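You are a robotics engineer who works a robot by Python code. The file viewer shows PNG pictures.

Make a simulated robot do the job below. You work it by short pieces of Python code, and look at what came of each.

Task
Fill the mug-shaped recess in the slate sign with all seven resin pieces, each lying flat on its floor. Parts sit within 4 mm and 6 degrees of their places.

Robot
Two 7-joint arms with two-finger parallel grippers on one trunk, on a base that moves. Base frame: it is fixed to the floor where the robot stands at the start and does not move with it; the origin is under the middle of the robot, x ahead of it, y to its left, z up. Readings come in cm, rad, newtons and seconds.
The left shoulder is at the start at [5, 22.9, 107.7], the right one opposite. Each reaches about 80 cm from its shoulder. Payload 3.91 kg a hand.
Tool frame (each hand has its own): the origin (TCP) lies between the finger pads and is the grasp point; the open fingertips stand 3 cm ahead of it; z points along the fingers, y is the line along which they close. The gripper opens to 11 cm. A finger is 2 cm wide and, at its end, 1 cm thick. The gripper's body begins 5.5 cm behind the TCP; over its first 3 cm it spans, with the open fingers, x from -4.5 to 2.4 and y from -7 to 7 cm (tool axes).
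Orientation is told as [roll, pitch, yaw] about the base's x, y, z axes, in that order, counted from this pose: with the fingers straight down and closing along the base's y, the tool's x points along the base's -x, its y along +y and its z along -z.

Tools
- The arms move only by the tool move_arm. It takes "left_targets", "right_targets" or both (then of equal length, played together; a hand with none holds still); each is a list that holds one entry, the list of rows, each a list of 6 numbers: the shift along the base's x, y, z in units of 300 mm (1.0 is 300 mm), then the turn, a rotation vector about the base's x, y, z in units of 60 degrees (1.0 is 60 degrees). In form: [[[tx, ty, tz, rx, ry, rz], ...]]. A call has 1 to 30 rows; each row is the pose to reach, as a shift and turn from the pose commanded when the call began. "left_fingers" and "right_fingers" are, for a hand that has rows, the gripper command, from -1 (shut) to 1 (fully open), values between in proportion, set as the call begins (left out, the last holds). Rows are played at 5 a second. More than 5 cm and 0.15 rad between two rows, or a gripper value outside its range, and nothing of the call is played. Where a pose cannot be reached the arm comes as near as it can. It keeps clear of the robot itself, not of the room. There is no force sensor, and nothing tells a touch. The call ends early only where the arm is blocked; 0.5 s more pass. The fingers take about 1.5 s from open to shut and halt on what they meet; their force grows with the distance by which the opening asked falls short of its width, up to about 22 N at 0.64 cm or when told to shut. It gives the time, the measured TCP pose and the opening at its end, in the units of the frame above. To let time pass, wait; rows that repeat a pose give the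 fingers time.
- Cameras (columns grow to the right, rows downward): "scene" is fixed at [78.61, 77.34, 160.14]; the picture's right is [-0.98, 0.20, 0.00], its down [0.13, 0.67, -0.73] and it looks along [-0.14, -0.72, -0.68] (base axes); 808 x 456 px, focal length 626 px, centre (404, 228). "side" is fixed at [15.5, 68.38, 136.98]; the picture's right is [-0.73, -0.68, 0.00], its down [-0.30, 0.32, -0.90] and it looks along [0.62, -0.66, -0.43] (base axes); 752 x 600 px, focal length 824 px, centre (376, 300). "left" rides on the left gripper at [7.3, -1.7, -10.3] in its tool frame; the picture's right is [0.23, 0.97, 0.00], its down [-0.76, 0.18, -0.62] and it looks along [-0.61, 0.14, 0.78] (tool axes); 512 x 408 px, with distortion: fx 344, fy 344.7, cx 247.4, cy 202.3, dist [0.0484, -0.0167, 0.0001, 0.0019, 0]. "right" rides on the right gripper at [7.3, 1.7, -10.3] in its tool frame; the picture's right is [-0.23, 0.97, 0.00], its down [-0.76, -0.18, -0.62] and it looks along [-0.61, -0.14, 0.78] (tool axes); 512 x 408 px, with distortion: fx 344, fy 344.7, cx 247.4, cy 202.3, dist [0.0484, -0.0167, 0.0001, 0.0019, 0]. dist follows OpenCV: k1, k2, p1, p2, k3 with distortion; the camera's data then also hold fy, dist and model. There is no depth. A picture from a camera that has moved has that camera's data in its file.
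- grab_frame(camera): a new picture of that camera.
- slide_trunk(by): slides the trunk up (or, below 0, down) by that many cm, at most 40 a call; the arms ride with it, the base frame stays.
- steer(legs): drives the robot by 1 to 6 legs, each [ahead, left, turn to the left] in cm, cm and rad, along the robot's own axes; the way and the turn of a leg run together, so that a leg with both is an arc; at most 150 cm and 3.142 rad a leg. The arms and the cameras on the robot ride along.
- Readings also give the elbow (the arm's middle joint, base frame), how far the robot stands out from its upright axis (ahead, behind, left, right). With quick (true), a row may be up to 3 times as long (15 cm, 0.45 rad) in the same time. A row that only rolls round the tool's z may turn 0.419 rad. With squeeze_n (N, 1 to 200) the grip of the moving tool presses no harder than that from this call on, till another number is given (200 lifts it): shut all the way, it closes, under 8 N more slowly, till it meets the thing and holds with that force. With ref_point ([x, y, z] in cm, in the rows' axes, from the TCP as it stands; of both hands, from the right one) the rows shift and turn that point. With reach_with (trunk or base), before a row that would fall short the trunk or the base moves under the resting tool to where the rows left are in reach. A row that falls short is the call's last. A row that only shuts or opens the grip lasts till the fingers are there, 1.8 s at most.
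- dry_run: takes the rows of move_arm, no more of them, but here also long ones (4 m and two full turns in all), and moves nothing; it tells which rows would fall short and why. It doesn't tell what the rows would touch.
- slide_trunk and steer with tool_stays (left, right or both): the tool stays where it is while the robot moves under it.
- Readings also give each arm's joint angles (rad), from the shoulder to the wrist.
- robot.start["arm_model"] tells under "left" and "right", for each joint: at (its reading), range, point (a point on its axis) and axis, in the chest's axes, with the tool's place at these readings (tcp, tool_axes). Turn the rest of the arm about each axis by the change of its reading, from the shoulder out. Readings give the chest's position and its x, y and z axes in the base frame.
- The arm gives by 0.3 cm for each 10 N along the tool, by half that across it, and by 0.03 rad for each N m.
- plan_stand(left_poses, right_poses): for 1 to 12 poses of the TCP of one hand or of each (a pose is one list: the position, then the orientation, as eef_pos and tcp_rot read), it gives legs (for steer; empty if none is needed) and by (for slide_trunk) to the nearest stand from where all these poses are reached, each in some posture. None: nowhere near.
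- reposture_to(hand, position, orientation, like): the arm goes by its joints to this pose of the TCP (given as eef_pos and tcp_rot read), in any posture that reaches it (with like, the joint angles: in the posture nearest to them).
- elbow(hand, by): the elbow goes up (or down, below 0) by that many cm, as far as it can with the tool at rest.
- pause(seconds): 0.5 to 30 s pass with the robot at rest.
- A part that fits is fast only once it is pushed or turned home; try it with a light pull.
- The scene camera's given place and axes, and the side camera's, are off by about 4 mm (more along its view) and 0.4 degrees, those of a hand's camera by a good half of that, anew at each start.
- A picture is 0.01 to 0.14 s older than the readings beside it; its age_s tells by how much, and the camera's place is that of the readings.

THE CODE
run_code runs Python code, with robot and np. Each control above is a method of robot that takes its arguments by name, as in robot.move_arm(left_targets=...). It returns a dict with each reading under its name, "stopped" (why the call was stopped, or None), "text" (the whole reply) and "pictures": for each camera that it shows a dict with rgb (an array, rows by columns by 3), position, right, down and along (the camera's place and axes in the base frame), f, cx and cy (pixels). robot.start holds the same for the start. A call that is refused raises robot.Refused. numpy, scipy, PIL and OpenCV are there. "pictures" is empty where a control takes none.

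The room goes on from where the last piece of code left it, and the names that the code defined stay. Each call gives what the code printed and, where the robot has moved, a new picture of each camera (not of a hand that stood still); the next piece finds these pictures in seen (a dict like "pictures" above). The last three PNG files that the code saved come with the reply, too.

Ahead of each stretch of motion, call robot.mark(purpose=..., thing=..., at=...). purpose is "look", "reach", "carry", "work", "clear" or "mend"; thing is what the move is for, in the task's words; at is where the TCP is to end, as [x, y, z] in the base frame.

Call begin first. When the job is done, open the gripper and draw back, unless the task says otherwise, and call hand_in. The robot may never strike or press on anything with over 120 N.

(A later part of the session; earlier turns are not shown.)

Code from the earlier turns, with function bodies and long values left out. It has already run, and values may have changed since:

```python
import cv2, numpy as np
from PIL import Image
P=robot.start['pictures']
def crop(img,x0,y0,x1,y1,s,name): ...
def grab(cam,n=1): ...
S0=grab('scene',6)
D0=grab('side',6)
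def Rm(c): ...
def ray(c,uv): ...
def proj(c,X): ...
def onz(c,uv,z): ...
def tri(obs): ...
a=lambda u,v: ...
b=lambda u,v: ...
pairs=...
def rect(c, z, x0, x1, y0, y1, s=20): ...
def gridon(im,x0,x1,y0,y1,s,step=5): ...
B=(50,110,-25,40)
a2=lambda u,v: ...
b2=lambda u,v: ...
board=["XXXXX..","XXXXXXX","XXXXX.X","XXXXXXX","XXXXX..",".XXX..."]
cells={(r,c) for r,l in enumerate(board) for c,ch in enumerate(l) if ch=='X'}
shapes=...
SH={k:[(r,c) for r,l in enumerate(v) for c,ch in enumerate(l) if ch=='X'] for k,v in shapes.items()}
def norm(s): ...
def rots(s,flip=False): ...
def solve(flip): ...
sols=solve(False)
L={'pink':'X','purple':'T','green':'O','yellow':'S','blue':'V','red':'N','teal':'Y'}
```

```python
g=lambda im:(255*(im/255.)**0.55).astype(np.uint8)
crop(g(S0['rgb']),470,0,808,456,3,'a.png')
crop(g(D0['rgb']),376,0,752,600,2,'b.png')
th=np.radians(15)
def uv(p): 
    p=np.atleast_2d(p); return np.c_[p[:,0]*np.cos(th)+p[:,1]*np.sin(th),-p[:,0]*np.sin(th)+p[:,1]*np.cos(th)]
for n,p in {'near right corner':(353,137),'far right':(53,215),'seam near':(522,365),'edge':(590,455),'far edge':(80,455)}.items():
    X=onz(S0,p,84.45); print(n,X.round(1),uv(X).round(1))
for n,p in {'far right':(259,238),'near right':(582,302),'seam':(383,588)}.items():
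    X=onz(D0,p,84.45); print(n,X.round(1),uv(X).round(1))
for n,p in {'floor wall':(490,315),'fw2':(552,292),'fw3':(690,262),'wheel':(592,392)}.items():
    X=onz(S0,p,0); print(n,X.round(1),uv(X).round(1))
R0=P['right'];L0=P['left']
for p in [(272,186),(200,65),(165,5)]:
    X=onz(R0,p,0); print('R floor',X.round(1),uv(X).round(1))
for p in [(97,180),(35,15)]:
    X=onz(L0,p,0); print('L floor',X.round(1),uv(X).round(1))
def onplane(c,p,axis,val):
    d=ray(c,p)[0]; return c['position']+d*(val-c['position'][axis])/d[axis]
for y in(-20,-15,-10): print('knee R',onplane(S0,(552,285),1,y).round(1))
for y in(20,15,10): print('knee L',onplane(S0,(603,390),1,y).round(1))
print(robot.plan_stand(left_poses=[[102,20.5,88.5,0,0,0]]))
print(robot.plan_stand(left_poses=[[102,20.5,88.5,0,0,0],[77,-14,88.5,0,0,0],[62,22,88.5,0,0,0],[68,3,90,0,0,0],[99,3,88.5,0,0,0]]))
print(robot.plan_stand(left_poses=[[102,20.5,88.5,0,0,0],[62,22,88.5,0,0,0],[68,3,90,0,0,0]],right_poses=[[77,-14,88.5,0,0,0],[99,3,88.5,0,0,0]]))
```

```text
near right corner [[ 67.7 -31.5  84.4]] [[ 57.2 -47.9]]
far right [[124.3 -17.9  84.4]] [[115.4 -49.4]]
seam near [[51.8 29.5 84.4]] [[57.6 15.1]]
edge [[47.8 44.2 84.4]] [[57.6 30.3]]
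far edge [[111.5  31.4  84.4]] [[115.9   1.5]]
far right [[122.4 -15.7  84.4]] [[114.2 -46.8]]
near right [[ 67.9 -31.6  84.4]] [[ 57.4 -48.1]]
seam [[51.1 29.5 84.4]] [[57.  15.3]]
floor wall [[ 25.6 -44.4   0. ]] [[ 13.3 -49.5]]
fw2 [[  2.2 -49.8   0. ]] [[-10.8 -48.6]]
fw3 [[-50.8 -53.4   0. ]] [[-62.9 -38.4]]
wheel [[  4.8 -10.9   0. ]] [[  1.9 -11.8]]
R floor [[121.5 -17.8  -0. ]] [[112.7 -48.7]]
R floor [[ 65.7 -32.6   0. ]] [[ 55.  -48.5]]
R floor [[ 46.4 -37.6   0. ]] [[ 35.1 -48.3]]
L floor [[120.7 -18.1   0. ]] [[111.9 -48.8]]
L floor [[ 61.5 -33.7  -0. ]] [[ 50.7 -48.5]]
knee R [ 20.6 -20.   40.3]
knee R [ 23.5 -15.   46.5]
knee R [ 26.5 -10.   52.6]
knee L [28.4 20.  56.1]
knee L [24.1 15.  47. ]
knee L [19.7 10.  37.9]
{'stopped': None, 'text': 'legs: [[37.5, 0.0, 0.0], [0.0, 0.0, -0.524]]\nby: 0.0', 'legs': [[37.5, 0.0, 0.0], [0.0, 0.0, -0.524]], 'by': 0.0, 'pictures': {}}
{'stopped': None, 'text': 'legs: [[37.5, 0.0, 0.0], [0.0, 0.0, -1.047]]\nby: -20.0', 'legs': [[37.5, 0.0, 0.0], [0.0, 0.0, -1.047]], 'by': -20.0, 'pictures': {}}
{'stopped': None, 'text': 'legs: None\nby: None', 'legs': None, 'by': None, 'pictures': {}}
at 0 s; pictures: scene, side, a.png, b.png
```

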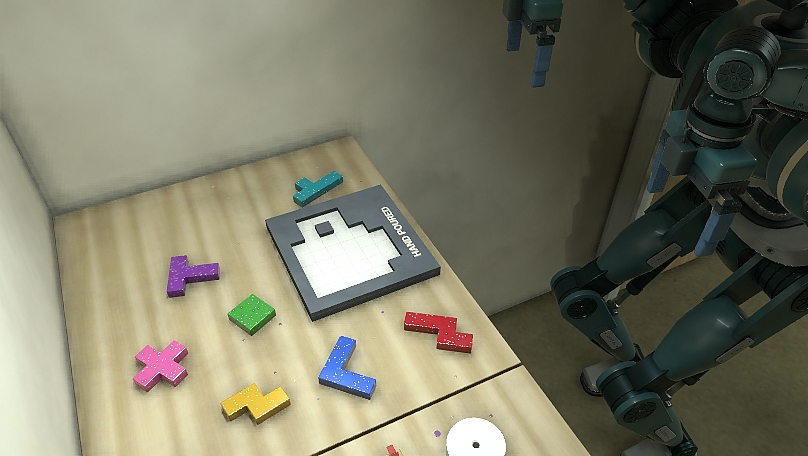

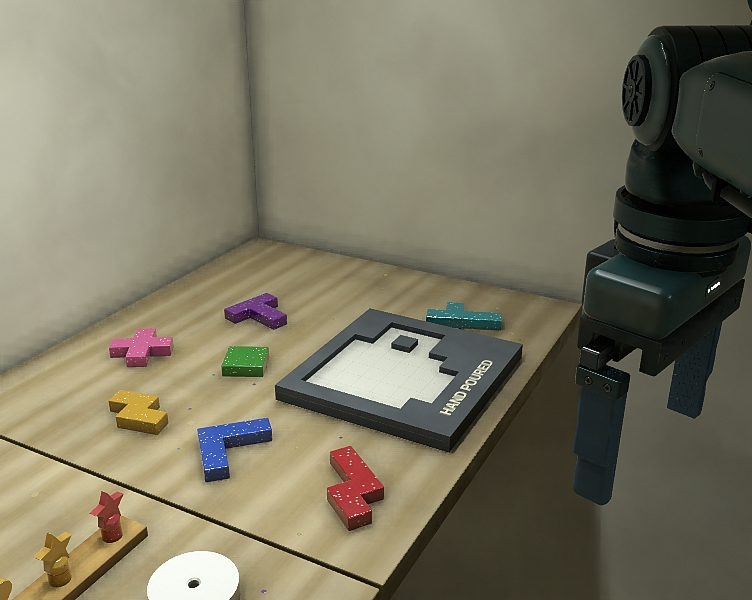

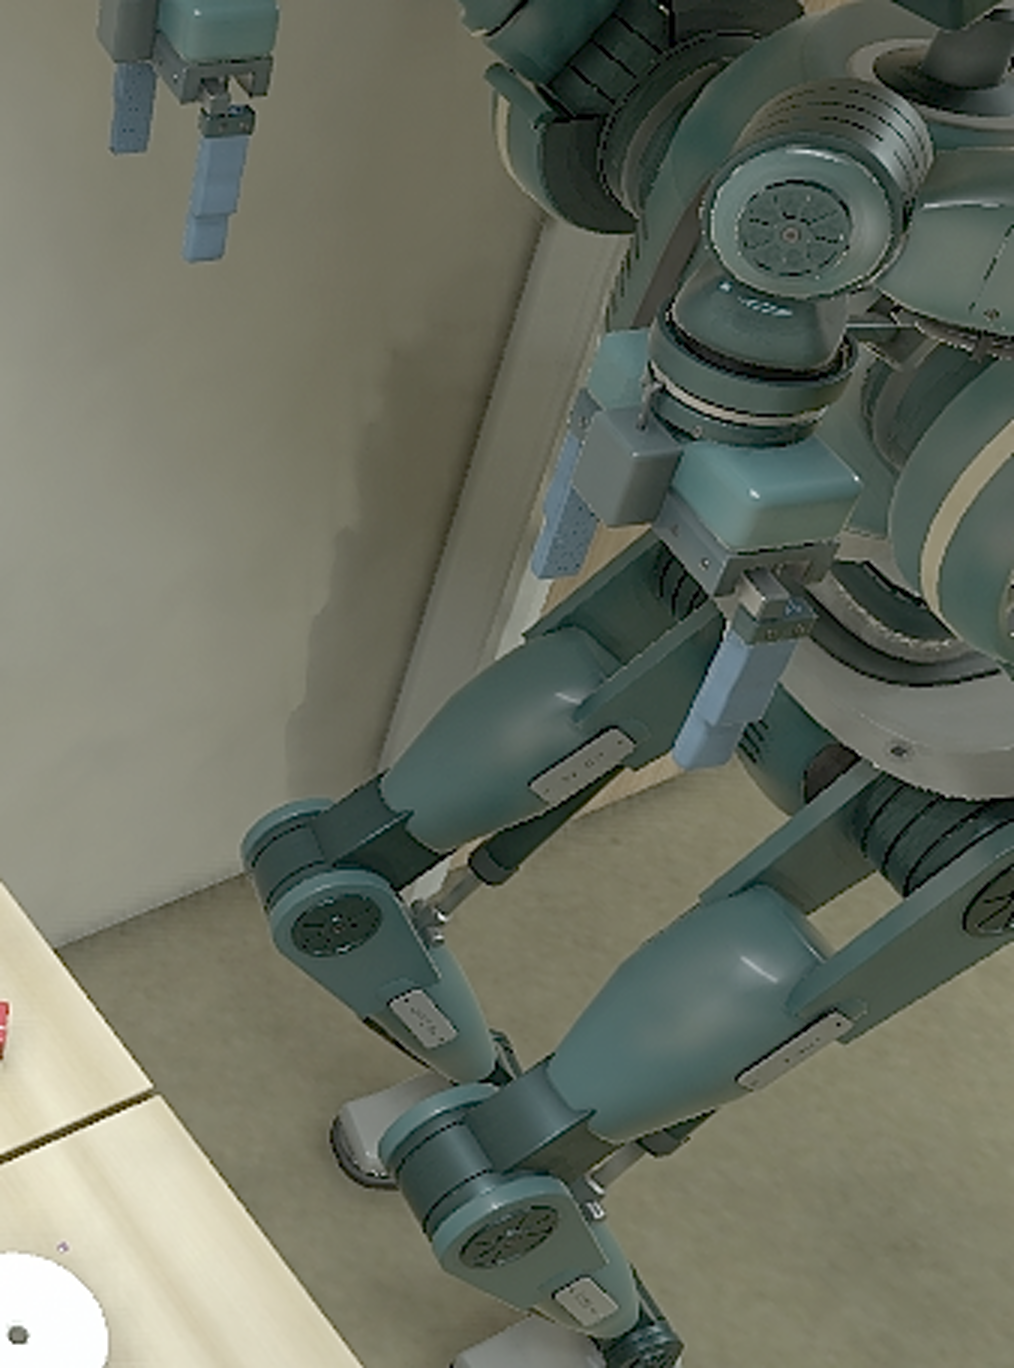

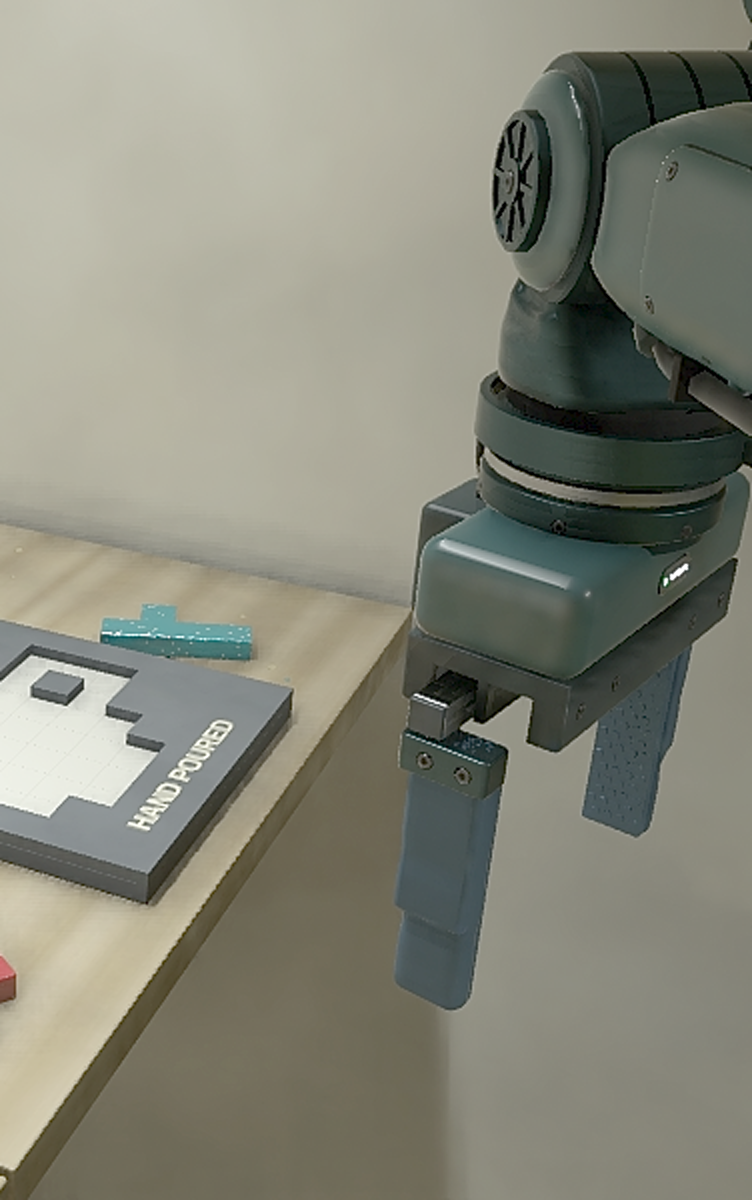

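```python
s=4;x0,y0=560,0
im=cv2.resize(g(S0['rgb'])[y0:330,x0:808],None,fx=s,fy=s,interpolation=cv2.INTER_CUBIC)
def dl(im,c,pts,col,x0=0,y0=0,s=1,closed=False,t=1):
    p=((proj(c,pts)-[x0,y0]+.5)*s-.5)
    cv2.polylines(im,[np.round(p*16).astype(np.int32)],closed,col,t,cv2.LINE_AA,4); return p
for x,col in((0,(255,255,0)),(10,(255,0,0)),(20,(0,255,255))):
    dl(im,S0,[[x,0,40],[x,0,130]],col,x0,y0,s)
    for z in range(50,130,10):
        p=dl(im,S0,[[x,-15,z],[x,0,z],[x,15,z]],col,x0,y0,s); cv2.putText(im,str(z),tuple(p[1].astype(int)),0,.5,col,1); cv2.circle(im,tuple(p[1].astype(int)),3,col,-1)
Image.fromarray(im).save('a.png')
for y in (0,5,10):
    print(y,'pelvis',onplane(S0,(727,228),1,y).round(1),onplane(S0,(770,251),1,y).round(1),'chest',onplane(S0,(665,130),1,-y).round(1),onplane(S0,(690,55),1,-y).round(1))
```

```text
0 pelvis [-3.1  0.  74.2] [-16.8   0.   64.9] chest [ 18.6   0.  100.6] [ 18.7   0.  114.3]
5 pelvis [ 2.2  5.  79.8] [-10.6   5.   71.1] chest [14.8 -5.  96.8] [ 14.8  -5.  111.3]
10 pelvis [ 7.5 10.  85.3] [-4.5 10.  77.3] chest [ 10.9 -10.   92.9] [ 11.  -10.  108.3]
at 0 s; pictures: a.png
```

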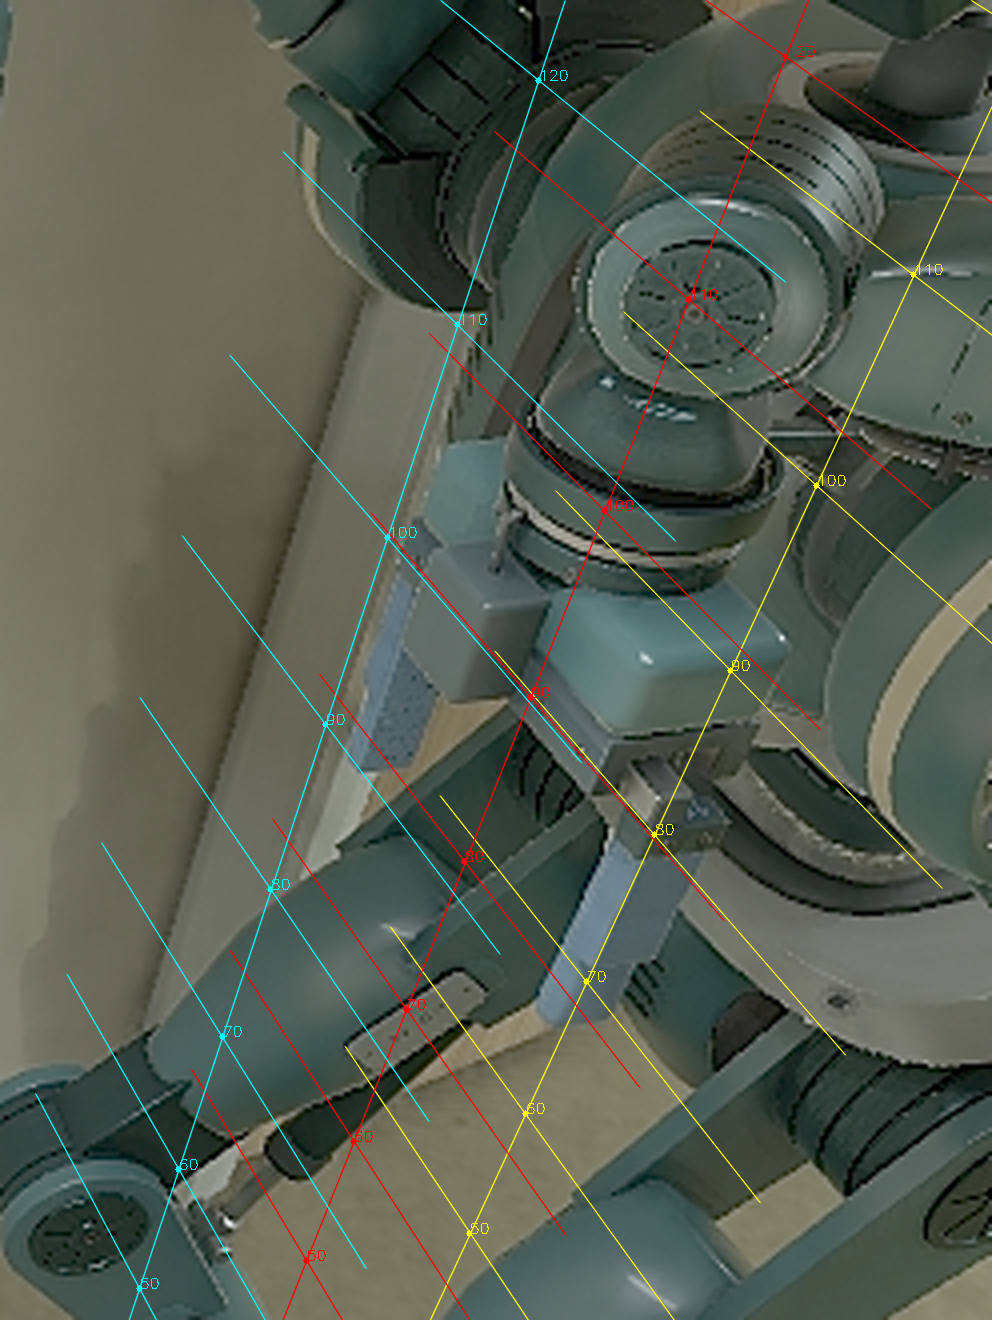

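```python
from scipy.optimize import least_squares
from scipy.spatial.transform import Rotation as Rot
from scipy.ndimage import map_coordinates, gaussian_filter
SOL={k:sorted(v[0]) for k,v in sols[0].items()}
# local axes: X = up (row decreasing), Y = left (col decreasing); units of cells; cell (r,c) centre = (-r,-c)
def outline(cs):
    cs=set(cs); E={}
    for r,c in cs:
        x,y=-r,-c
        if (r-1,c) not in cs: E[(x+.5,y-.5)]=(x+.5,y+.5)
        if (r,c-1) not in cs: E[(x+.5,y+.5)]=(x-.5,y+.5)
        if (r+1,c) not in cs: E[(x-.5,y+.5)]=(x-.5,y-.5)
        if (r,c+1) not in cs: E[(x-.5,y-.5)]=(x+.5,y-.5)
    loops=[]
    while E:
        p0=min(E); l=[p0]; p=E.pop(p0)
        while p!=p0: l.append(p); p=E.pop(p)
        l=np.array(l); d=np.roll(l,-1,0)-l; keep=np.abs(d-np.roll(d,1,0)).sum(1)>0
        loops.append(l[keep])
    return loops
def offs(l,e):  # grow by e (ccw loops outward)
    d=np.roll(l,-1,0)-l; d/=np.linalg.norm(d,axis=1,keepdims=True)
    n=np.c_[d[:,1],-d[:,0]]
    return l+e*(n+np.roll(n,1,0))
CEN={k:-np.mean(v,0) for k,v in SOL.items()}
OUT={k:outline(v)[0]-CEN[k] for k,v in SOL.items()}
BC=np.array([-2.5,-3.])
RL=[l-BC for l in outline(cells)]
def R2(t): return np.array([[np.cos(t),-np.sin(t)],[np.sin(t),np.cos(t)]])
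def inpoly(pts,poly):
    x,y=pts[:,0:1],pts[:,1:2]; x1,y1=poly[:,0],poly[:,1]; x2,y2=np.roll(x1,-1),np.roll(y1,-1)
    with np.errstate(all='ignore'):
        return (((y1>y)!=(y2>y))&(x<(x2-x1)*(y-y1)/(y2-y1)+x1)).sum(1)%2==1
G=dict(pitch=2.6,gap=0.06,h=1.5,zt=84.45,zr=86.5,zf=85.8,rg=0.06)
def ppoly(k,pose,G=G): return offs(OUT[k]*G['pitch'],-G['gap'])@R2(pose[2]).T+pose[:2]
def sil(c,k,pose,z0,G=G,S=4):
    p=ppoly(k,pose,G); n=len(p)
    t=proj(c,np.c_[p,np.full(n,z0+G['h'])]); b=proj(c,np.c_[p,np.full(n,z0)])
    return [t,b]+[np.array([t[i],t[(i+1)%n],b[(i+1)%n],b[i]]) for i in range(n)]
def cmask(rgb,k):
    hsv=cv2.cvtColor(rgb,cv2.COLOR_RGB2HSV).astype(int); H,S,V=hsv[...,0],hsv[...,1],hsv[...,2]
    rng={'pink':(158,173,70),'purple':(132,156,90),'green':(45,72,90),'yellow':(14,27,150),'blue':(104,122,90),'red':(174,186,100),'teal':(82,98,100)}[k]
    m=((H-rng[0])%180<=rng[1]-rng[0])&(S>rng[2])&(V>25)
    m=cv2.morphologyEx(m.astype(np.uint8),cv2.MORPH_CLOSE,np.ones((3,3),np.uint8))
    return m
from scipy.optimize import minimize
init={'pink':(102,20.5,45),'purple':(99.3,3,-1),'green':(89.4,13.3,42),'yellow':(89.2,29,27-90),'blue':(77,26,-32+90),'red':(62.4,22,-19+180),'teal':(77,-14.5,37)}
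def rend(c,k,pose,z0,box,S=4):
    x0,y0,x1,y1=box; m=np.zeros(((y1-y0)*S,(x1-x0)*S),np.uint8)
    for p in sil(c,k,pose,z0): cv2.fillPoly(m,[np.round((((p-[x0,y0])+.5)*S-.5)*16).astype(np.int32)],255,cv2.LINE_8,4)
    return cv2.resize(m,(x1-x0,y1-y0),interpolation=cv2.INTER_AREA)/255.
FP={}
ims=[cv2.resize(c['rgb'],None,fx=2,fy=2,interpolation=cv2.INTER_CUBIC) for c in (S0,D0)]
for k,v in init.items():
    res=[]
    for c,im in zip((S0,D0),ims):
        p0=np.array([v[0],v[1],np.radians(v[2])]); q=proj(c,[v[0],v[1],85])[0].astype(int)
        box=(q[0]-48,q[1]-48,q[0]+48,q[1]+48); m=cmask(c['rgb'],k)[box[1]:box[3],box[0]:box[2]]
        f=lambda d:((rend(c,k,p0+d*[1,1,.2],G['zt'],box)-m)**2).sum()
        r=minimize(f,np.zeros(3),method='Nelder-Mead',options=dict(initial_simplex=np.r_[np.zeros((1,3)),np.eye(3)*.6],xatol=.005,fatol=.1))
        p=p0+r.x*[1,1,.2]; res.append(p)
        dl(im,c,np.c_[ppoly(k,p),np.full(len(OUT[k]),G['zt']+G['h'])],(255,255,255),s=2,closed=True)
    FP[k]=np.mean(res,0); print(k,[np.r_[p[:2],np.degrees(p[2])].round(2) for p in res])
SP=np.array([74.05,2.55,np.radians(15)])
for c,im in zip((S0,D0),ims):
    for l in RL: 
        p=offs(l*2.6,.06)@R2(SP[2]).T+SP[:2]; dl(im,c,np.c_[p,np.full(len(p),G['zr'])],(255,0,0),s=2,closed=True)
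Image.fromarray(ims[0][280:880,220:1020]).save('a.png');Image.fromarray(ims[1][540:1100,180:1100]).save('b.png')
```

```text
pink [array([102.23,  19.73,  45.87]), array([102.  ,  20.69,  49.54])]
purple [array([99.52,  2.61,  0.91]), array([99.06,  3.41, -5.83])]
green [array([89.44, 12.87, 41.93]), array([89.38, 13.78, 45.44])]
yellow [array([ 89.34,  28.75, -63.81]), array([ 89.06,  29.52, -63.16])]
blue [array([76.74, 25.2 , 59.94]), array([76.86, 26.28, 58.26])]
red [array([ 62.01,  21.6 , 158.3 ]), array([ 62.06,  21.93, 158.08])]
teal [array([ 76.94, -15.65,  34.99]), array([ 76.87, -14.55,  35.35])]
at 0 s; pictures: a.png, b.png
```

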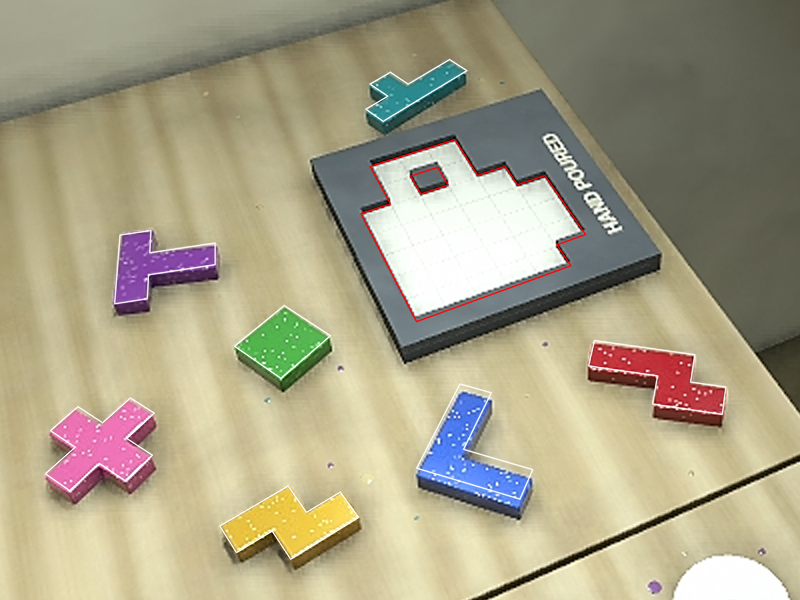

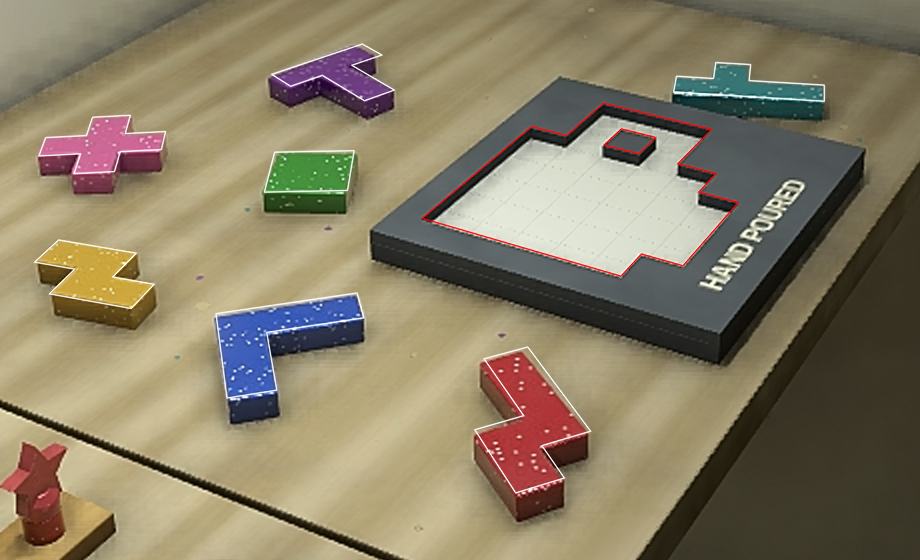

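```python
RD=np.diag([-1.,1,-1])
def Rtool(rpy): return Rot.from_euler('xyz',rpy).as_matrix()@RD
r=robot.grab_frame(camera='right'); print(r['text'])
H0=grab('right',4)
Rt=Rtool(r['right_tcp_rot']); pt=np.array(r['right_eef_pos'])
print('cam in tool',Rt.T@(H0['position']-pt),(Rm(H0)@Rt).round(4))
for i in range(3):
    q=robot.grab_frame(camera='right'); print(q['right_eef_pos'],q['right_tcp_rot'],q['pictures']['right']['position'],q['pictures']['right']['along'],q['time_s'])
s=3
im=cv2.resize(g(H0['rgb']),None,fx=s,fy=s,interpolation=cv2.INTER_CUBIC)
w=r['right_grip_width']/2
for sg in(1,-1):
    F=np.array([[1,sg*w,-3],[1,sg*w,3],[-1,sg*w,3],[-1,sg*w,-3]]); dl(im,H0,F@Rt.T+pt,(255,0,0),s=s)
    F=np.array([[1,sg*w,3],[1,sg*(w+1),3],[1,sg*(w+1),0]]); dl(im,H0,F@Rt.T+pt,(255,255,0),s=s)
Image.fromarray(im[150:950]).save('a.png')
def xy(u,v): return R2(th)@np.array([u,v])
def stand(us,vs,hd):
    h=th+np.radians(hd); return np.r_[xy(us,vs)-R2(h)@[5,-22.9],h]
GR={'red':((3,1.5),0,2),'teal':((1,0),0,1),'yellow':((0,.5),0,2),'green':((4.5,3),1,2),'purple':((1,3),1,3),'pink':((3,4),1,3),'blue':((1,5),1,1)}
def gpt(k,pose): return pose[:2]+R2(pose[2])@((-np.array(GR[k][0])-CEN[k])*G['pitch'])
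def target(k,SP): return np.r_[SP[:2]+R2(SP[2])@((CEN[k]-BC)*G['pitch']),SP[2]]
FP['yellow'][2]=np.radians(-63.5);FP['green'][2]=np.radians(-47);FP['pink'][2]=np.radians(47);FP['purple'][2]=np.radians(-1)
OFF={'red':-180,'teal':-180,'yellow':-180,'green':-90,'purple':-90,'pink':-90,'blue':-90}
for k in GR: print(k,gpt(k,FP[k]).round(1),round(np.degrees(FP[k][2])+OFF[k]),gpt(k,target(k,SP)).round(1),15+OFF[k])
def vdry(st,seq):
    rows=[];p0=np.array(robot.start['right_eef_pos']);y0=0
    for x,y,z,yw in seq:
        l=R2(-st[2])@(np.array([x,y])-st[:2]); rows.append([*((np.r_[l,z]-p0)/30),0,0,(yw-np.degrees(st[2]))/60])
    return robot.dry_run(right_targets=[rows])['text']
def seqfor(k):
    a_=gpt(k,FP[k]);b_=gpt(k,target(k,SP));y1=np.degrees(FP[k][2])+OFF[k];y2=15+OFF[k]
    return [(*a_,95,y1),(*a_,88.3,y1),(*a_,94,y1),(*b_,94,y2),(*b_,89.6,y2),(*b_,95,y2)]
for st in (stand(40,-6,18),stand(46.5,-6,18),stand(48.5,-6,18)):
    print('STAND',st.round(2),uv(st[None,:2]))
    for k in GR:
        try: print(k,vdry(st,seqfor(k)))
        except Exception as e: print(k,e)
```

```text
taken
Traceback (most recent call last):
  File "code8", line 6, in <module>
    Rt=Rtool(r['right_tcp_rot']); pt=np.array(r['right_eef_pos'])
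             ~^^^^^^^^^^^^^^^^^
KeyError: 'right_tcp_rot'
at 0 s; pictures: none, as the robot has not moved
```

```python
print(r.keys())
r=robot.start
Rt=Rtool(r['right_tcp_rot']); pt=np.array(r['right_eef_pos'])
print('cam in tool',Rt.T@(H0['position']-pt),(Rm(H0)@Rt).round(4))
for i in range(3):
    q=robot.grab_frame(camera='right'); print(q['pictures']['right']['position'],q['pictures']['right']['along'])
s=3
im=cv2.resize(g(H0['rgb']),None,fx=s,fy=s,interpolation=cv2.INTER_CUBIC)
w=r['right_grip_width']/2
for sg in(1,-1):
    F=np.array([[1,sg*w,-3],[1,sg*w,3],[-1,sg*w,3],[-1,sg*w,-3]]); dl(im,H0,F@Rt.T+pt,(255,0,0),s=s)
    F=np.array([[1,sg*w,3],[1,sg*(w+1),3],[1,sg*(w+1),0]]); dl(im,H0,F@Rt.T+pt,(255,255,0),s=s)
Image.fromarray(im[150:950]).save('a.png')
def xy(u,v): return R2(th)@np.array([u,v])
def stand(us,vs,hd):
    h=th+np.radians(hd); return np.r_[xy(us,vs)-R2(h)@[5,-22.9],h]
GR={'red':((3,1.5),0,2),'teal':((1,0),0,1),'yellow':((0,.5),0,2),'green':((4.5,3),1,2),'purple':((1,3),1,3),'pink':((3,4),1,3),'blue':((1,5),1,1)}
def gpt(k,pose): return pose[:2]+R2(pose[2])@((-np.array(GR[k][0])-CEN[k])*G['pitch'])
def target(k,SP): return np.r_[SP[:2]+R2(SP[2])@((CEN[k]-BC)*G['pitch']),SP[2]]
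FP['yellow'][2]=np.radians(-63.5);FP['green'][2]=np.radians(-47);FP['pink'][2]=np.radians(47);FP['purple'][2]=np.radians(-1)
OFF={'red':-180,'teal':-180,'yellow':-180,'green':-90,'purple':-90,'pink':-90,'blue':-90}
for k in GR: print(k,gpt(k,FP[k]).round(1),round(np.degrees(FP[k][2])+OFF[k]),gpt(k,target(k,SP)).round(1),15+OFF[k])
def vdry(st,seq):
    rows=[];p0=np.array(robot.start['right_eef_pos']);y0=0
    for x,y,z,yw in seq:
        l=R2(-st[2])@(np.array([x,y])-st[:2]); rows.append([*((np.r_[l,z]-p0)/30),0,0,(yw-np.degrees(st[2]))/60])
    return robot.dry_run(right_targets=[rows])['text']
def seqfor(k):
    a_=gpt(k,FP[k]);b_=gpt(k,target(k,SP));y1=np.degrees(FP[k][2])+OFF[k];y2=15+OFF[k]
    return [(70,10,100,-60),(*a_,95,y1),(*a_,88.3,y1),(*a_,94,y1),(*b_,94,y2),(*b_,89.6,y2),(*b_,95,y2)]
for st in (stand(40,-6,18),stand(46.5,-6,18),stand(48.5,-6,18)):
    print('STAND',st.round(2),uv(st[None,:2]))
    for k in GR:
        try: print(k,vdry(st,seqfor(k)))
        except Exception as e: print(k,e)
```

```text
dict_keys(['stopped', 'text', 'taken', 'pictures'])
cam in tool [  7.34007633   1.73992646 -10.07440992] [[-0.2265  0.974  -0.0039]
 [-0.7612 -0.1795 -0.6232]
 [-0.6077 -0.1382  0.7821]]
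[ 33.05  -8.65 122.25] [ 0.6069 -0.139  -0.7825]
[ 33.05  -8.65 122.25] [ 0.6069 -0.139  -0.7825]
[ 33.05  -8.65 122.25] [ 0.6069 -0.139  -0.7825]
red [61.2 22.4] -22 [71.8  6. ] -165
teal [ 79.6 -12.6] -145 [75.8 11.1] -165
yellow [90.9 28.6] -244 [78.6 10.5] -165
green [88.5 12.4] -137 [69.   1.2] -75
purple [98.3  3. ] -91 [77.8  3.6] -75
pink [102.1  20.2] -43 [73.5 -0.3] -75
blue [76.7 27.6] -31 [79.2 -1.5] -75
STAND [23.52 21.04  0.58] [[28.16822825 14.23410925]]
red every row is in reach
teal every row is in reach
yellow every row is in reach
green every row is in reach
purple every row is in reach
pink right hand would fall short: row 2, 3, 4 (row 2: the arm is stretched; short by 3.0 cm and 0.017 rad; another posture of the arm reaches the last pose; with reach_with the robot looks for a place from which the rows are in reach)
blue every row is in reach
STAND [29.8  22.72  0.58] [[34.66822825 14.23410925]]
red right hand would fall short: row 3, 4, 5 (row 3: joint 4 at its end (1 is at the shoulder); short by 6.6 cm and 0.0 rad; another posture of the arm reaches the last pose; with reach_with the robot looks for a place from which the rows are in reach)
teal every row is in reach
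yellow every row is in reach
green every row is in reach
purple every row is in reach
pink every row is in reach
blue every row is in reach
STAND [31.73 23.24  0.58] [[36.66822825 14.23410925]]
red right hand would fall short: row 2, 3, 4, 5 (row 2: joint 4 at its end (1 is at the shoulder); short by 11.8 cm and 0.489 rad; another posture of the arm reaches the last pose; with reach_with the robot looks for a place from which the rows are in reach)
teal every row is in reach
yellow every row is in reach
green right hand would fall short: row 5, 6, 7 (row 5: joint 4 at its end (1 is at the shoulder); short by 1.0 cm and 0.052 rad; the last pose is in reach with the trunk moved by -5.0 cm; with reach_with the robot looks for a place from which the rows are in reach)
purple every row is in reach
pink every row is in reach
blue every row is in reach
at 0 s; pictures: scene, side, a.png
```

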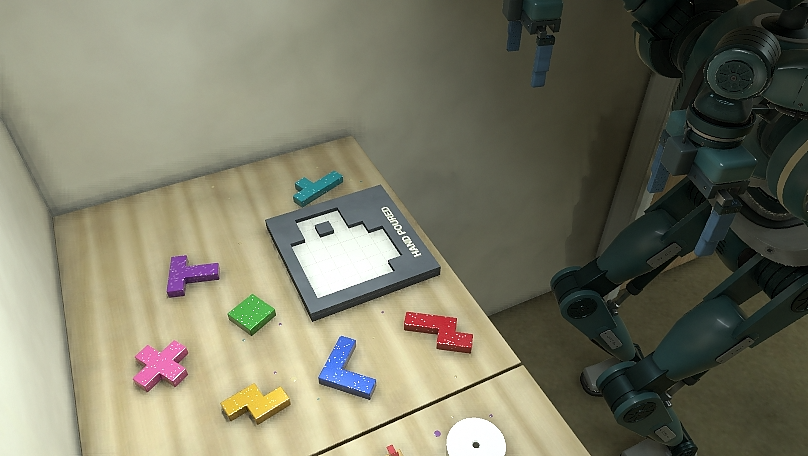

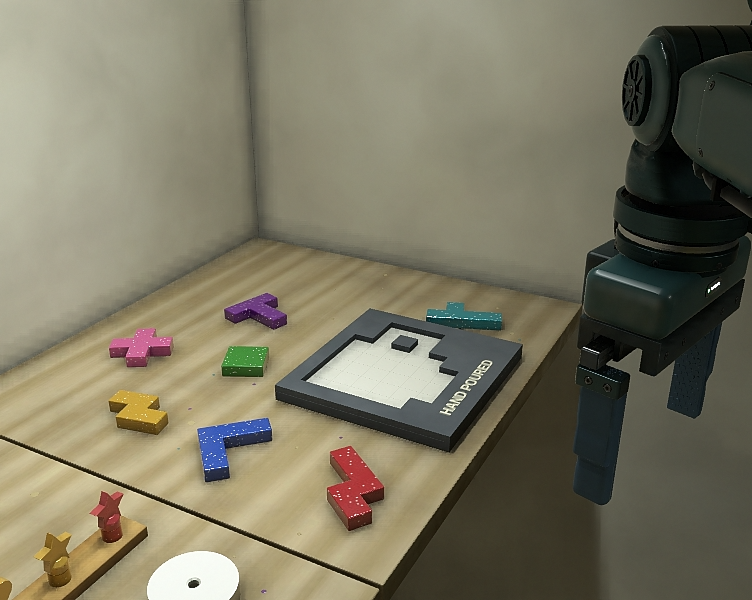

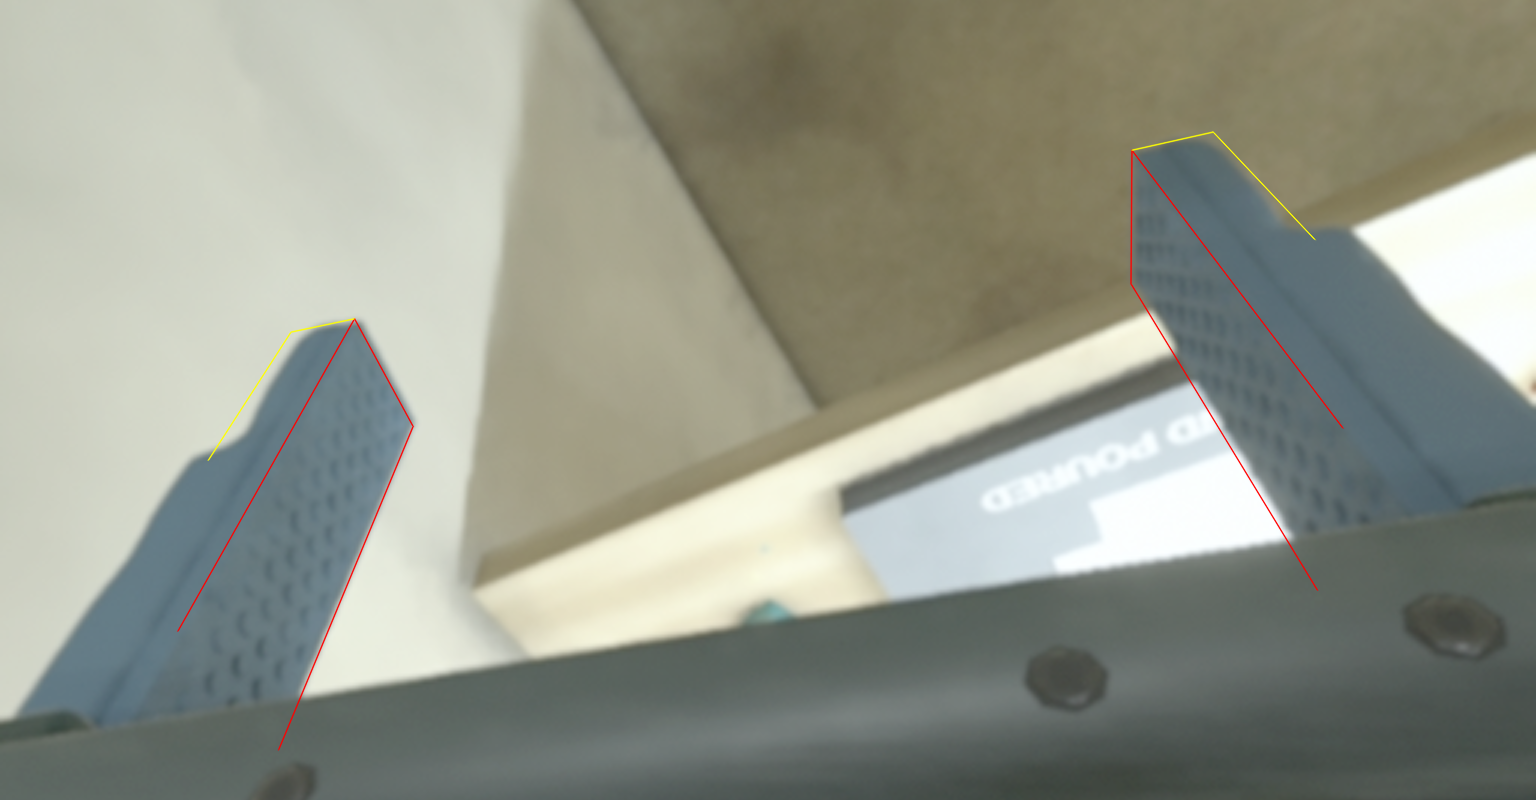

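```python
stA=stand(39.3,-6,18)
for k in ('red','teal','yellow','green'): print(k,vdry(stA,seqfor(k)))
h=stA[2]; leg=R2(-h/2)@stA[:2]/(np.sin(h/2)/(h/2))
print(stA,leg)
e=np.r_[stA[:2]+R2(h)@[40.38,-10.4],112.1]
robot.mark(purpose='reach',thing='red resin piece',at=e.round(1).tolist())
last=robot.steer(legs=[[float(leg[0]),float(leg[1]),float(h)]])
print(last['text'])
```

```text
red every row is in reach
teal every row is in reach
yellow every row is in reach
green every row is in reach
[22.8482125  20.85839435  0.57595865] [28.21986227 13.69875804]
time_s: 2.4
left_eef_pos: [35.82, 60.57, 109.52]
left_tcp_rot: [0.001, 0.001, 0.577]
left_grip_width: 11.01
left_joint angles: [-0.178, 2.238, 0.653, 2.075, -0.806, 1.566, -2.354]
left_elbow: [6.19, 65.51, 127.31]
right_eef_pos: [62.37, 34.15, 112.08]
right_tcp_rot: [-0.001, -0.001, 0.577]
right_grip_width: 10.98
right_joint angles: [2.171, 0.525, -1.592, 1.66, -1.021, 1.794, -1.951]
right_elbow: [66.42, 5.43, 123.02]
trunk travel left (down, up): [-29.7, 20.6]
robot x, y, heading: [23.08, 21.11, 0.576]
stands out: [44.9, 29.5, 53.9, 42.7]
chest position: [23.03, 20.81, 107.79]
chest axes: [[0.8379, 0.5458, -0.0003], [-0.5458, 0.8379, -0.0003], [0.0001, 0.0004, 1.0]]
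at 2 s; pictures: scene, right, left, side
```

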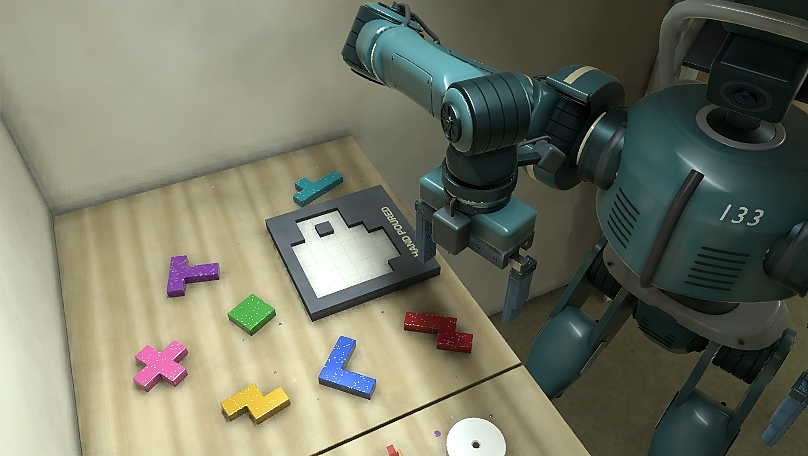

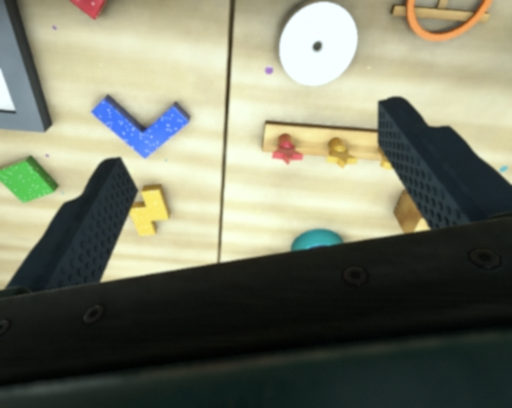

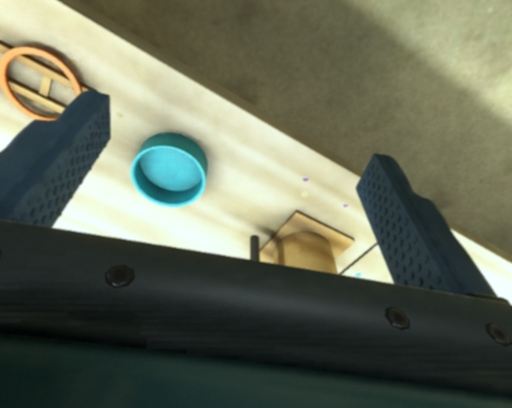

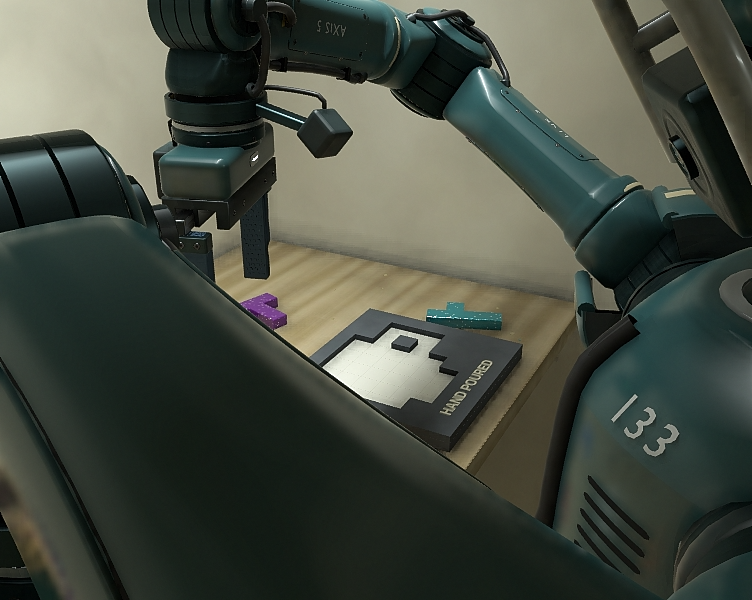

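```python
FR=[]
def snap(tag,n=4):
    c=grab('right',n); c['tag']=tag; c['cmd']=CMD.copy(); c['rd']={k:v for k,v in last.items() if k not in('pictures','text')}; FR.append(c); return c
CMD=np.array([62.37,34.15,112.07,0.577])   # x,y,z,yaw as commanded
FR.append(dict(H0,tag='start',cmd=np.array([40.35,-10.41,112.05,0]),rd={k:v for k,v in robot.start.items() if k not in('pictures','text')}))
snap('standA')
from scipy.interpolate import PchipInterpolator
def rows_for(wps,step=3.5,rstep=0.135,ease=True,nmin=1):
    W=np.array([CMD]+[np.array(w,float) for w in wps])
    d=np.maximum(np.linalg.norm(np.diff(W[:,:3],axis=0),axis=1)/step,np.abs(np.diff(W[:,3]))/rstep)+1e-6
    t=np.r_[0,np.cumsum(d)]
    if len(W)>2:
        f=PchipInterpolator(t,W); D=f(np.linspace(0,t[-1],400))
    else: D=np.linspace(W[0],W[1],400)
    dd=np.maximum(np.linalg.norm(np.diff(D[:,:3],axis=0),axis=1)/step,np.abs(np.diff(D[:,3]))/rstep)+1e-9
    s=np.r_[0,np.cumsum(dd)]; T=s[-1]
    n=max(nmin,int(np.ceil(T))+(1 if ease and T>1.5 else 0))
    w=np.ones(n)
    if ease and n>=3: w[0]=.55;w[-1]=.45
    q=np.cumsum(w)/w.sum()*T
    Q=np.array([np.interp(q,s,D[:,i]) for i in range(4)]).T
    return Q
def torows(Q): return [[*map(float,(q[:3]-CMD[:3])/30),0.,0.,float((q[3]-CMD[3])/np.radians(60))] for q in Q]
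def go(wps,width=None,dry=False,hold=0,**kw):
    global CMD,last
    ex={k:kw.pop(k) for k in ('squeeze_n',) if k in kw}
    Q=rows_for(wps,**kw)
    if hold: Q=np.r_[Q,np.repeat(Q[-1:],hold,0)]
    rows=torows(Q)
    t=robot.dry_run(right_targets=[rows])['text']
    if dry or 'every row' not in t: print(len(rows),t); return False
    if width is not None: ex['right_fingers']=float(np.clip(2*width/11-1,-1,1))
    last=robot.move_arm(right_targets=[rows],**ex)
    CMD=Q[-1].copy()
    rp=np.array(last['right_tcp_rot']); 
    print('rows',len(rows),'t',last['time_s'],'stopped',last['stopped'],'cmd',CMD.round(3),'err',(np.array(last['right_eef_pos'])-CMD[:3]).round(2),'rot',rp[:2],round((rp[2]-CMD[3]+np.pi)%(2*np.pi)-np.pi,4),'w',last['right_grip_width'],'elbow uv',uv(np.array(last['right_elbow'])[None])[0].round(1),last['right_elbow'][2],'q',last['right_joint angles'])
    return last['stopped'] is None
k='red'; a_=gpt(k,FP[k]); y1=FP[k][2]+np.radians(OFF[k])
robot.mark(purpose='reach',thing='red resin piece',at=[*a_.round(1),88.3])
go([[*a_,93.5,y1]],width=7.4)
c=snap('red hover')
Image.fromarray(cv2.resize(c['rgb'][:300],None,fx=3,fy=3,interpolation=cv2.INTER_CUBIC)).save('a.png')
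```

```text
rows 9 t 4.6 stopped None cmd [61.169 22.395 93.5   -0.381] err [0.01 0.03 0.13] rot [0.001 0.001] 0.0007 w 7.39 elbow uv [ 63.5 -24.1] 116.07 q [2.046, 0.974, -1.909, 2.304, -1.333, 1.443, -0.913]
at 5 s; pictures: scene, right, side, a.png
```

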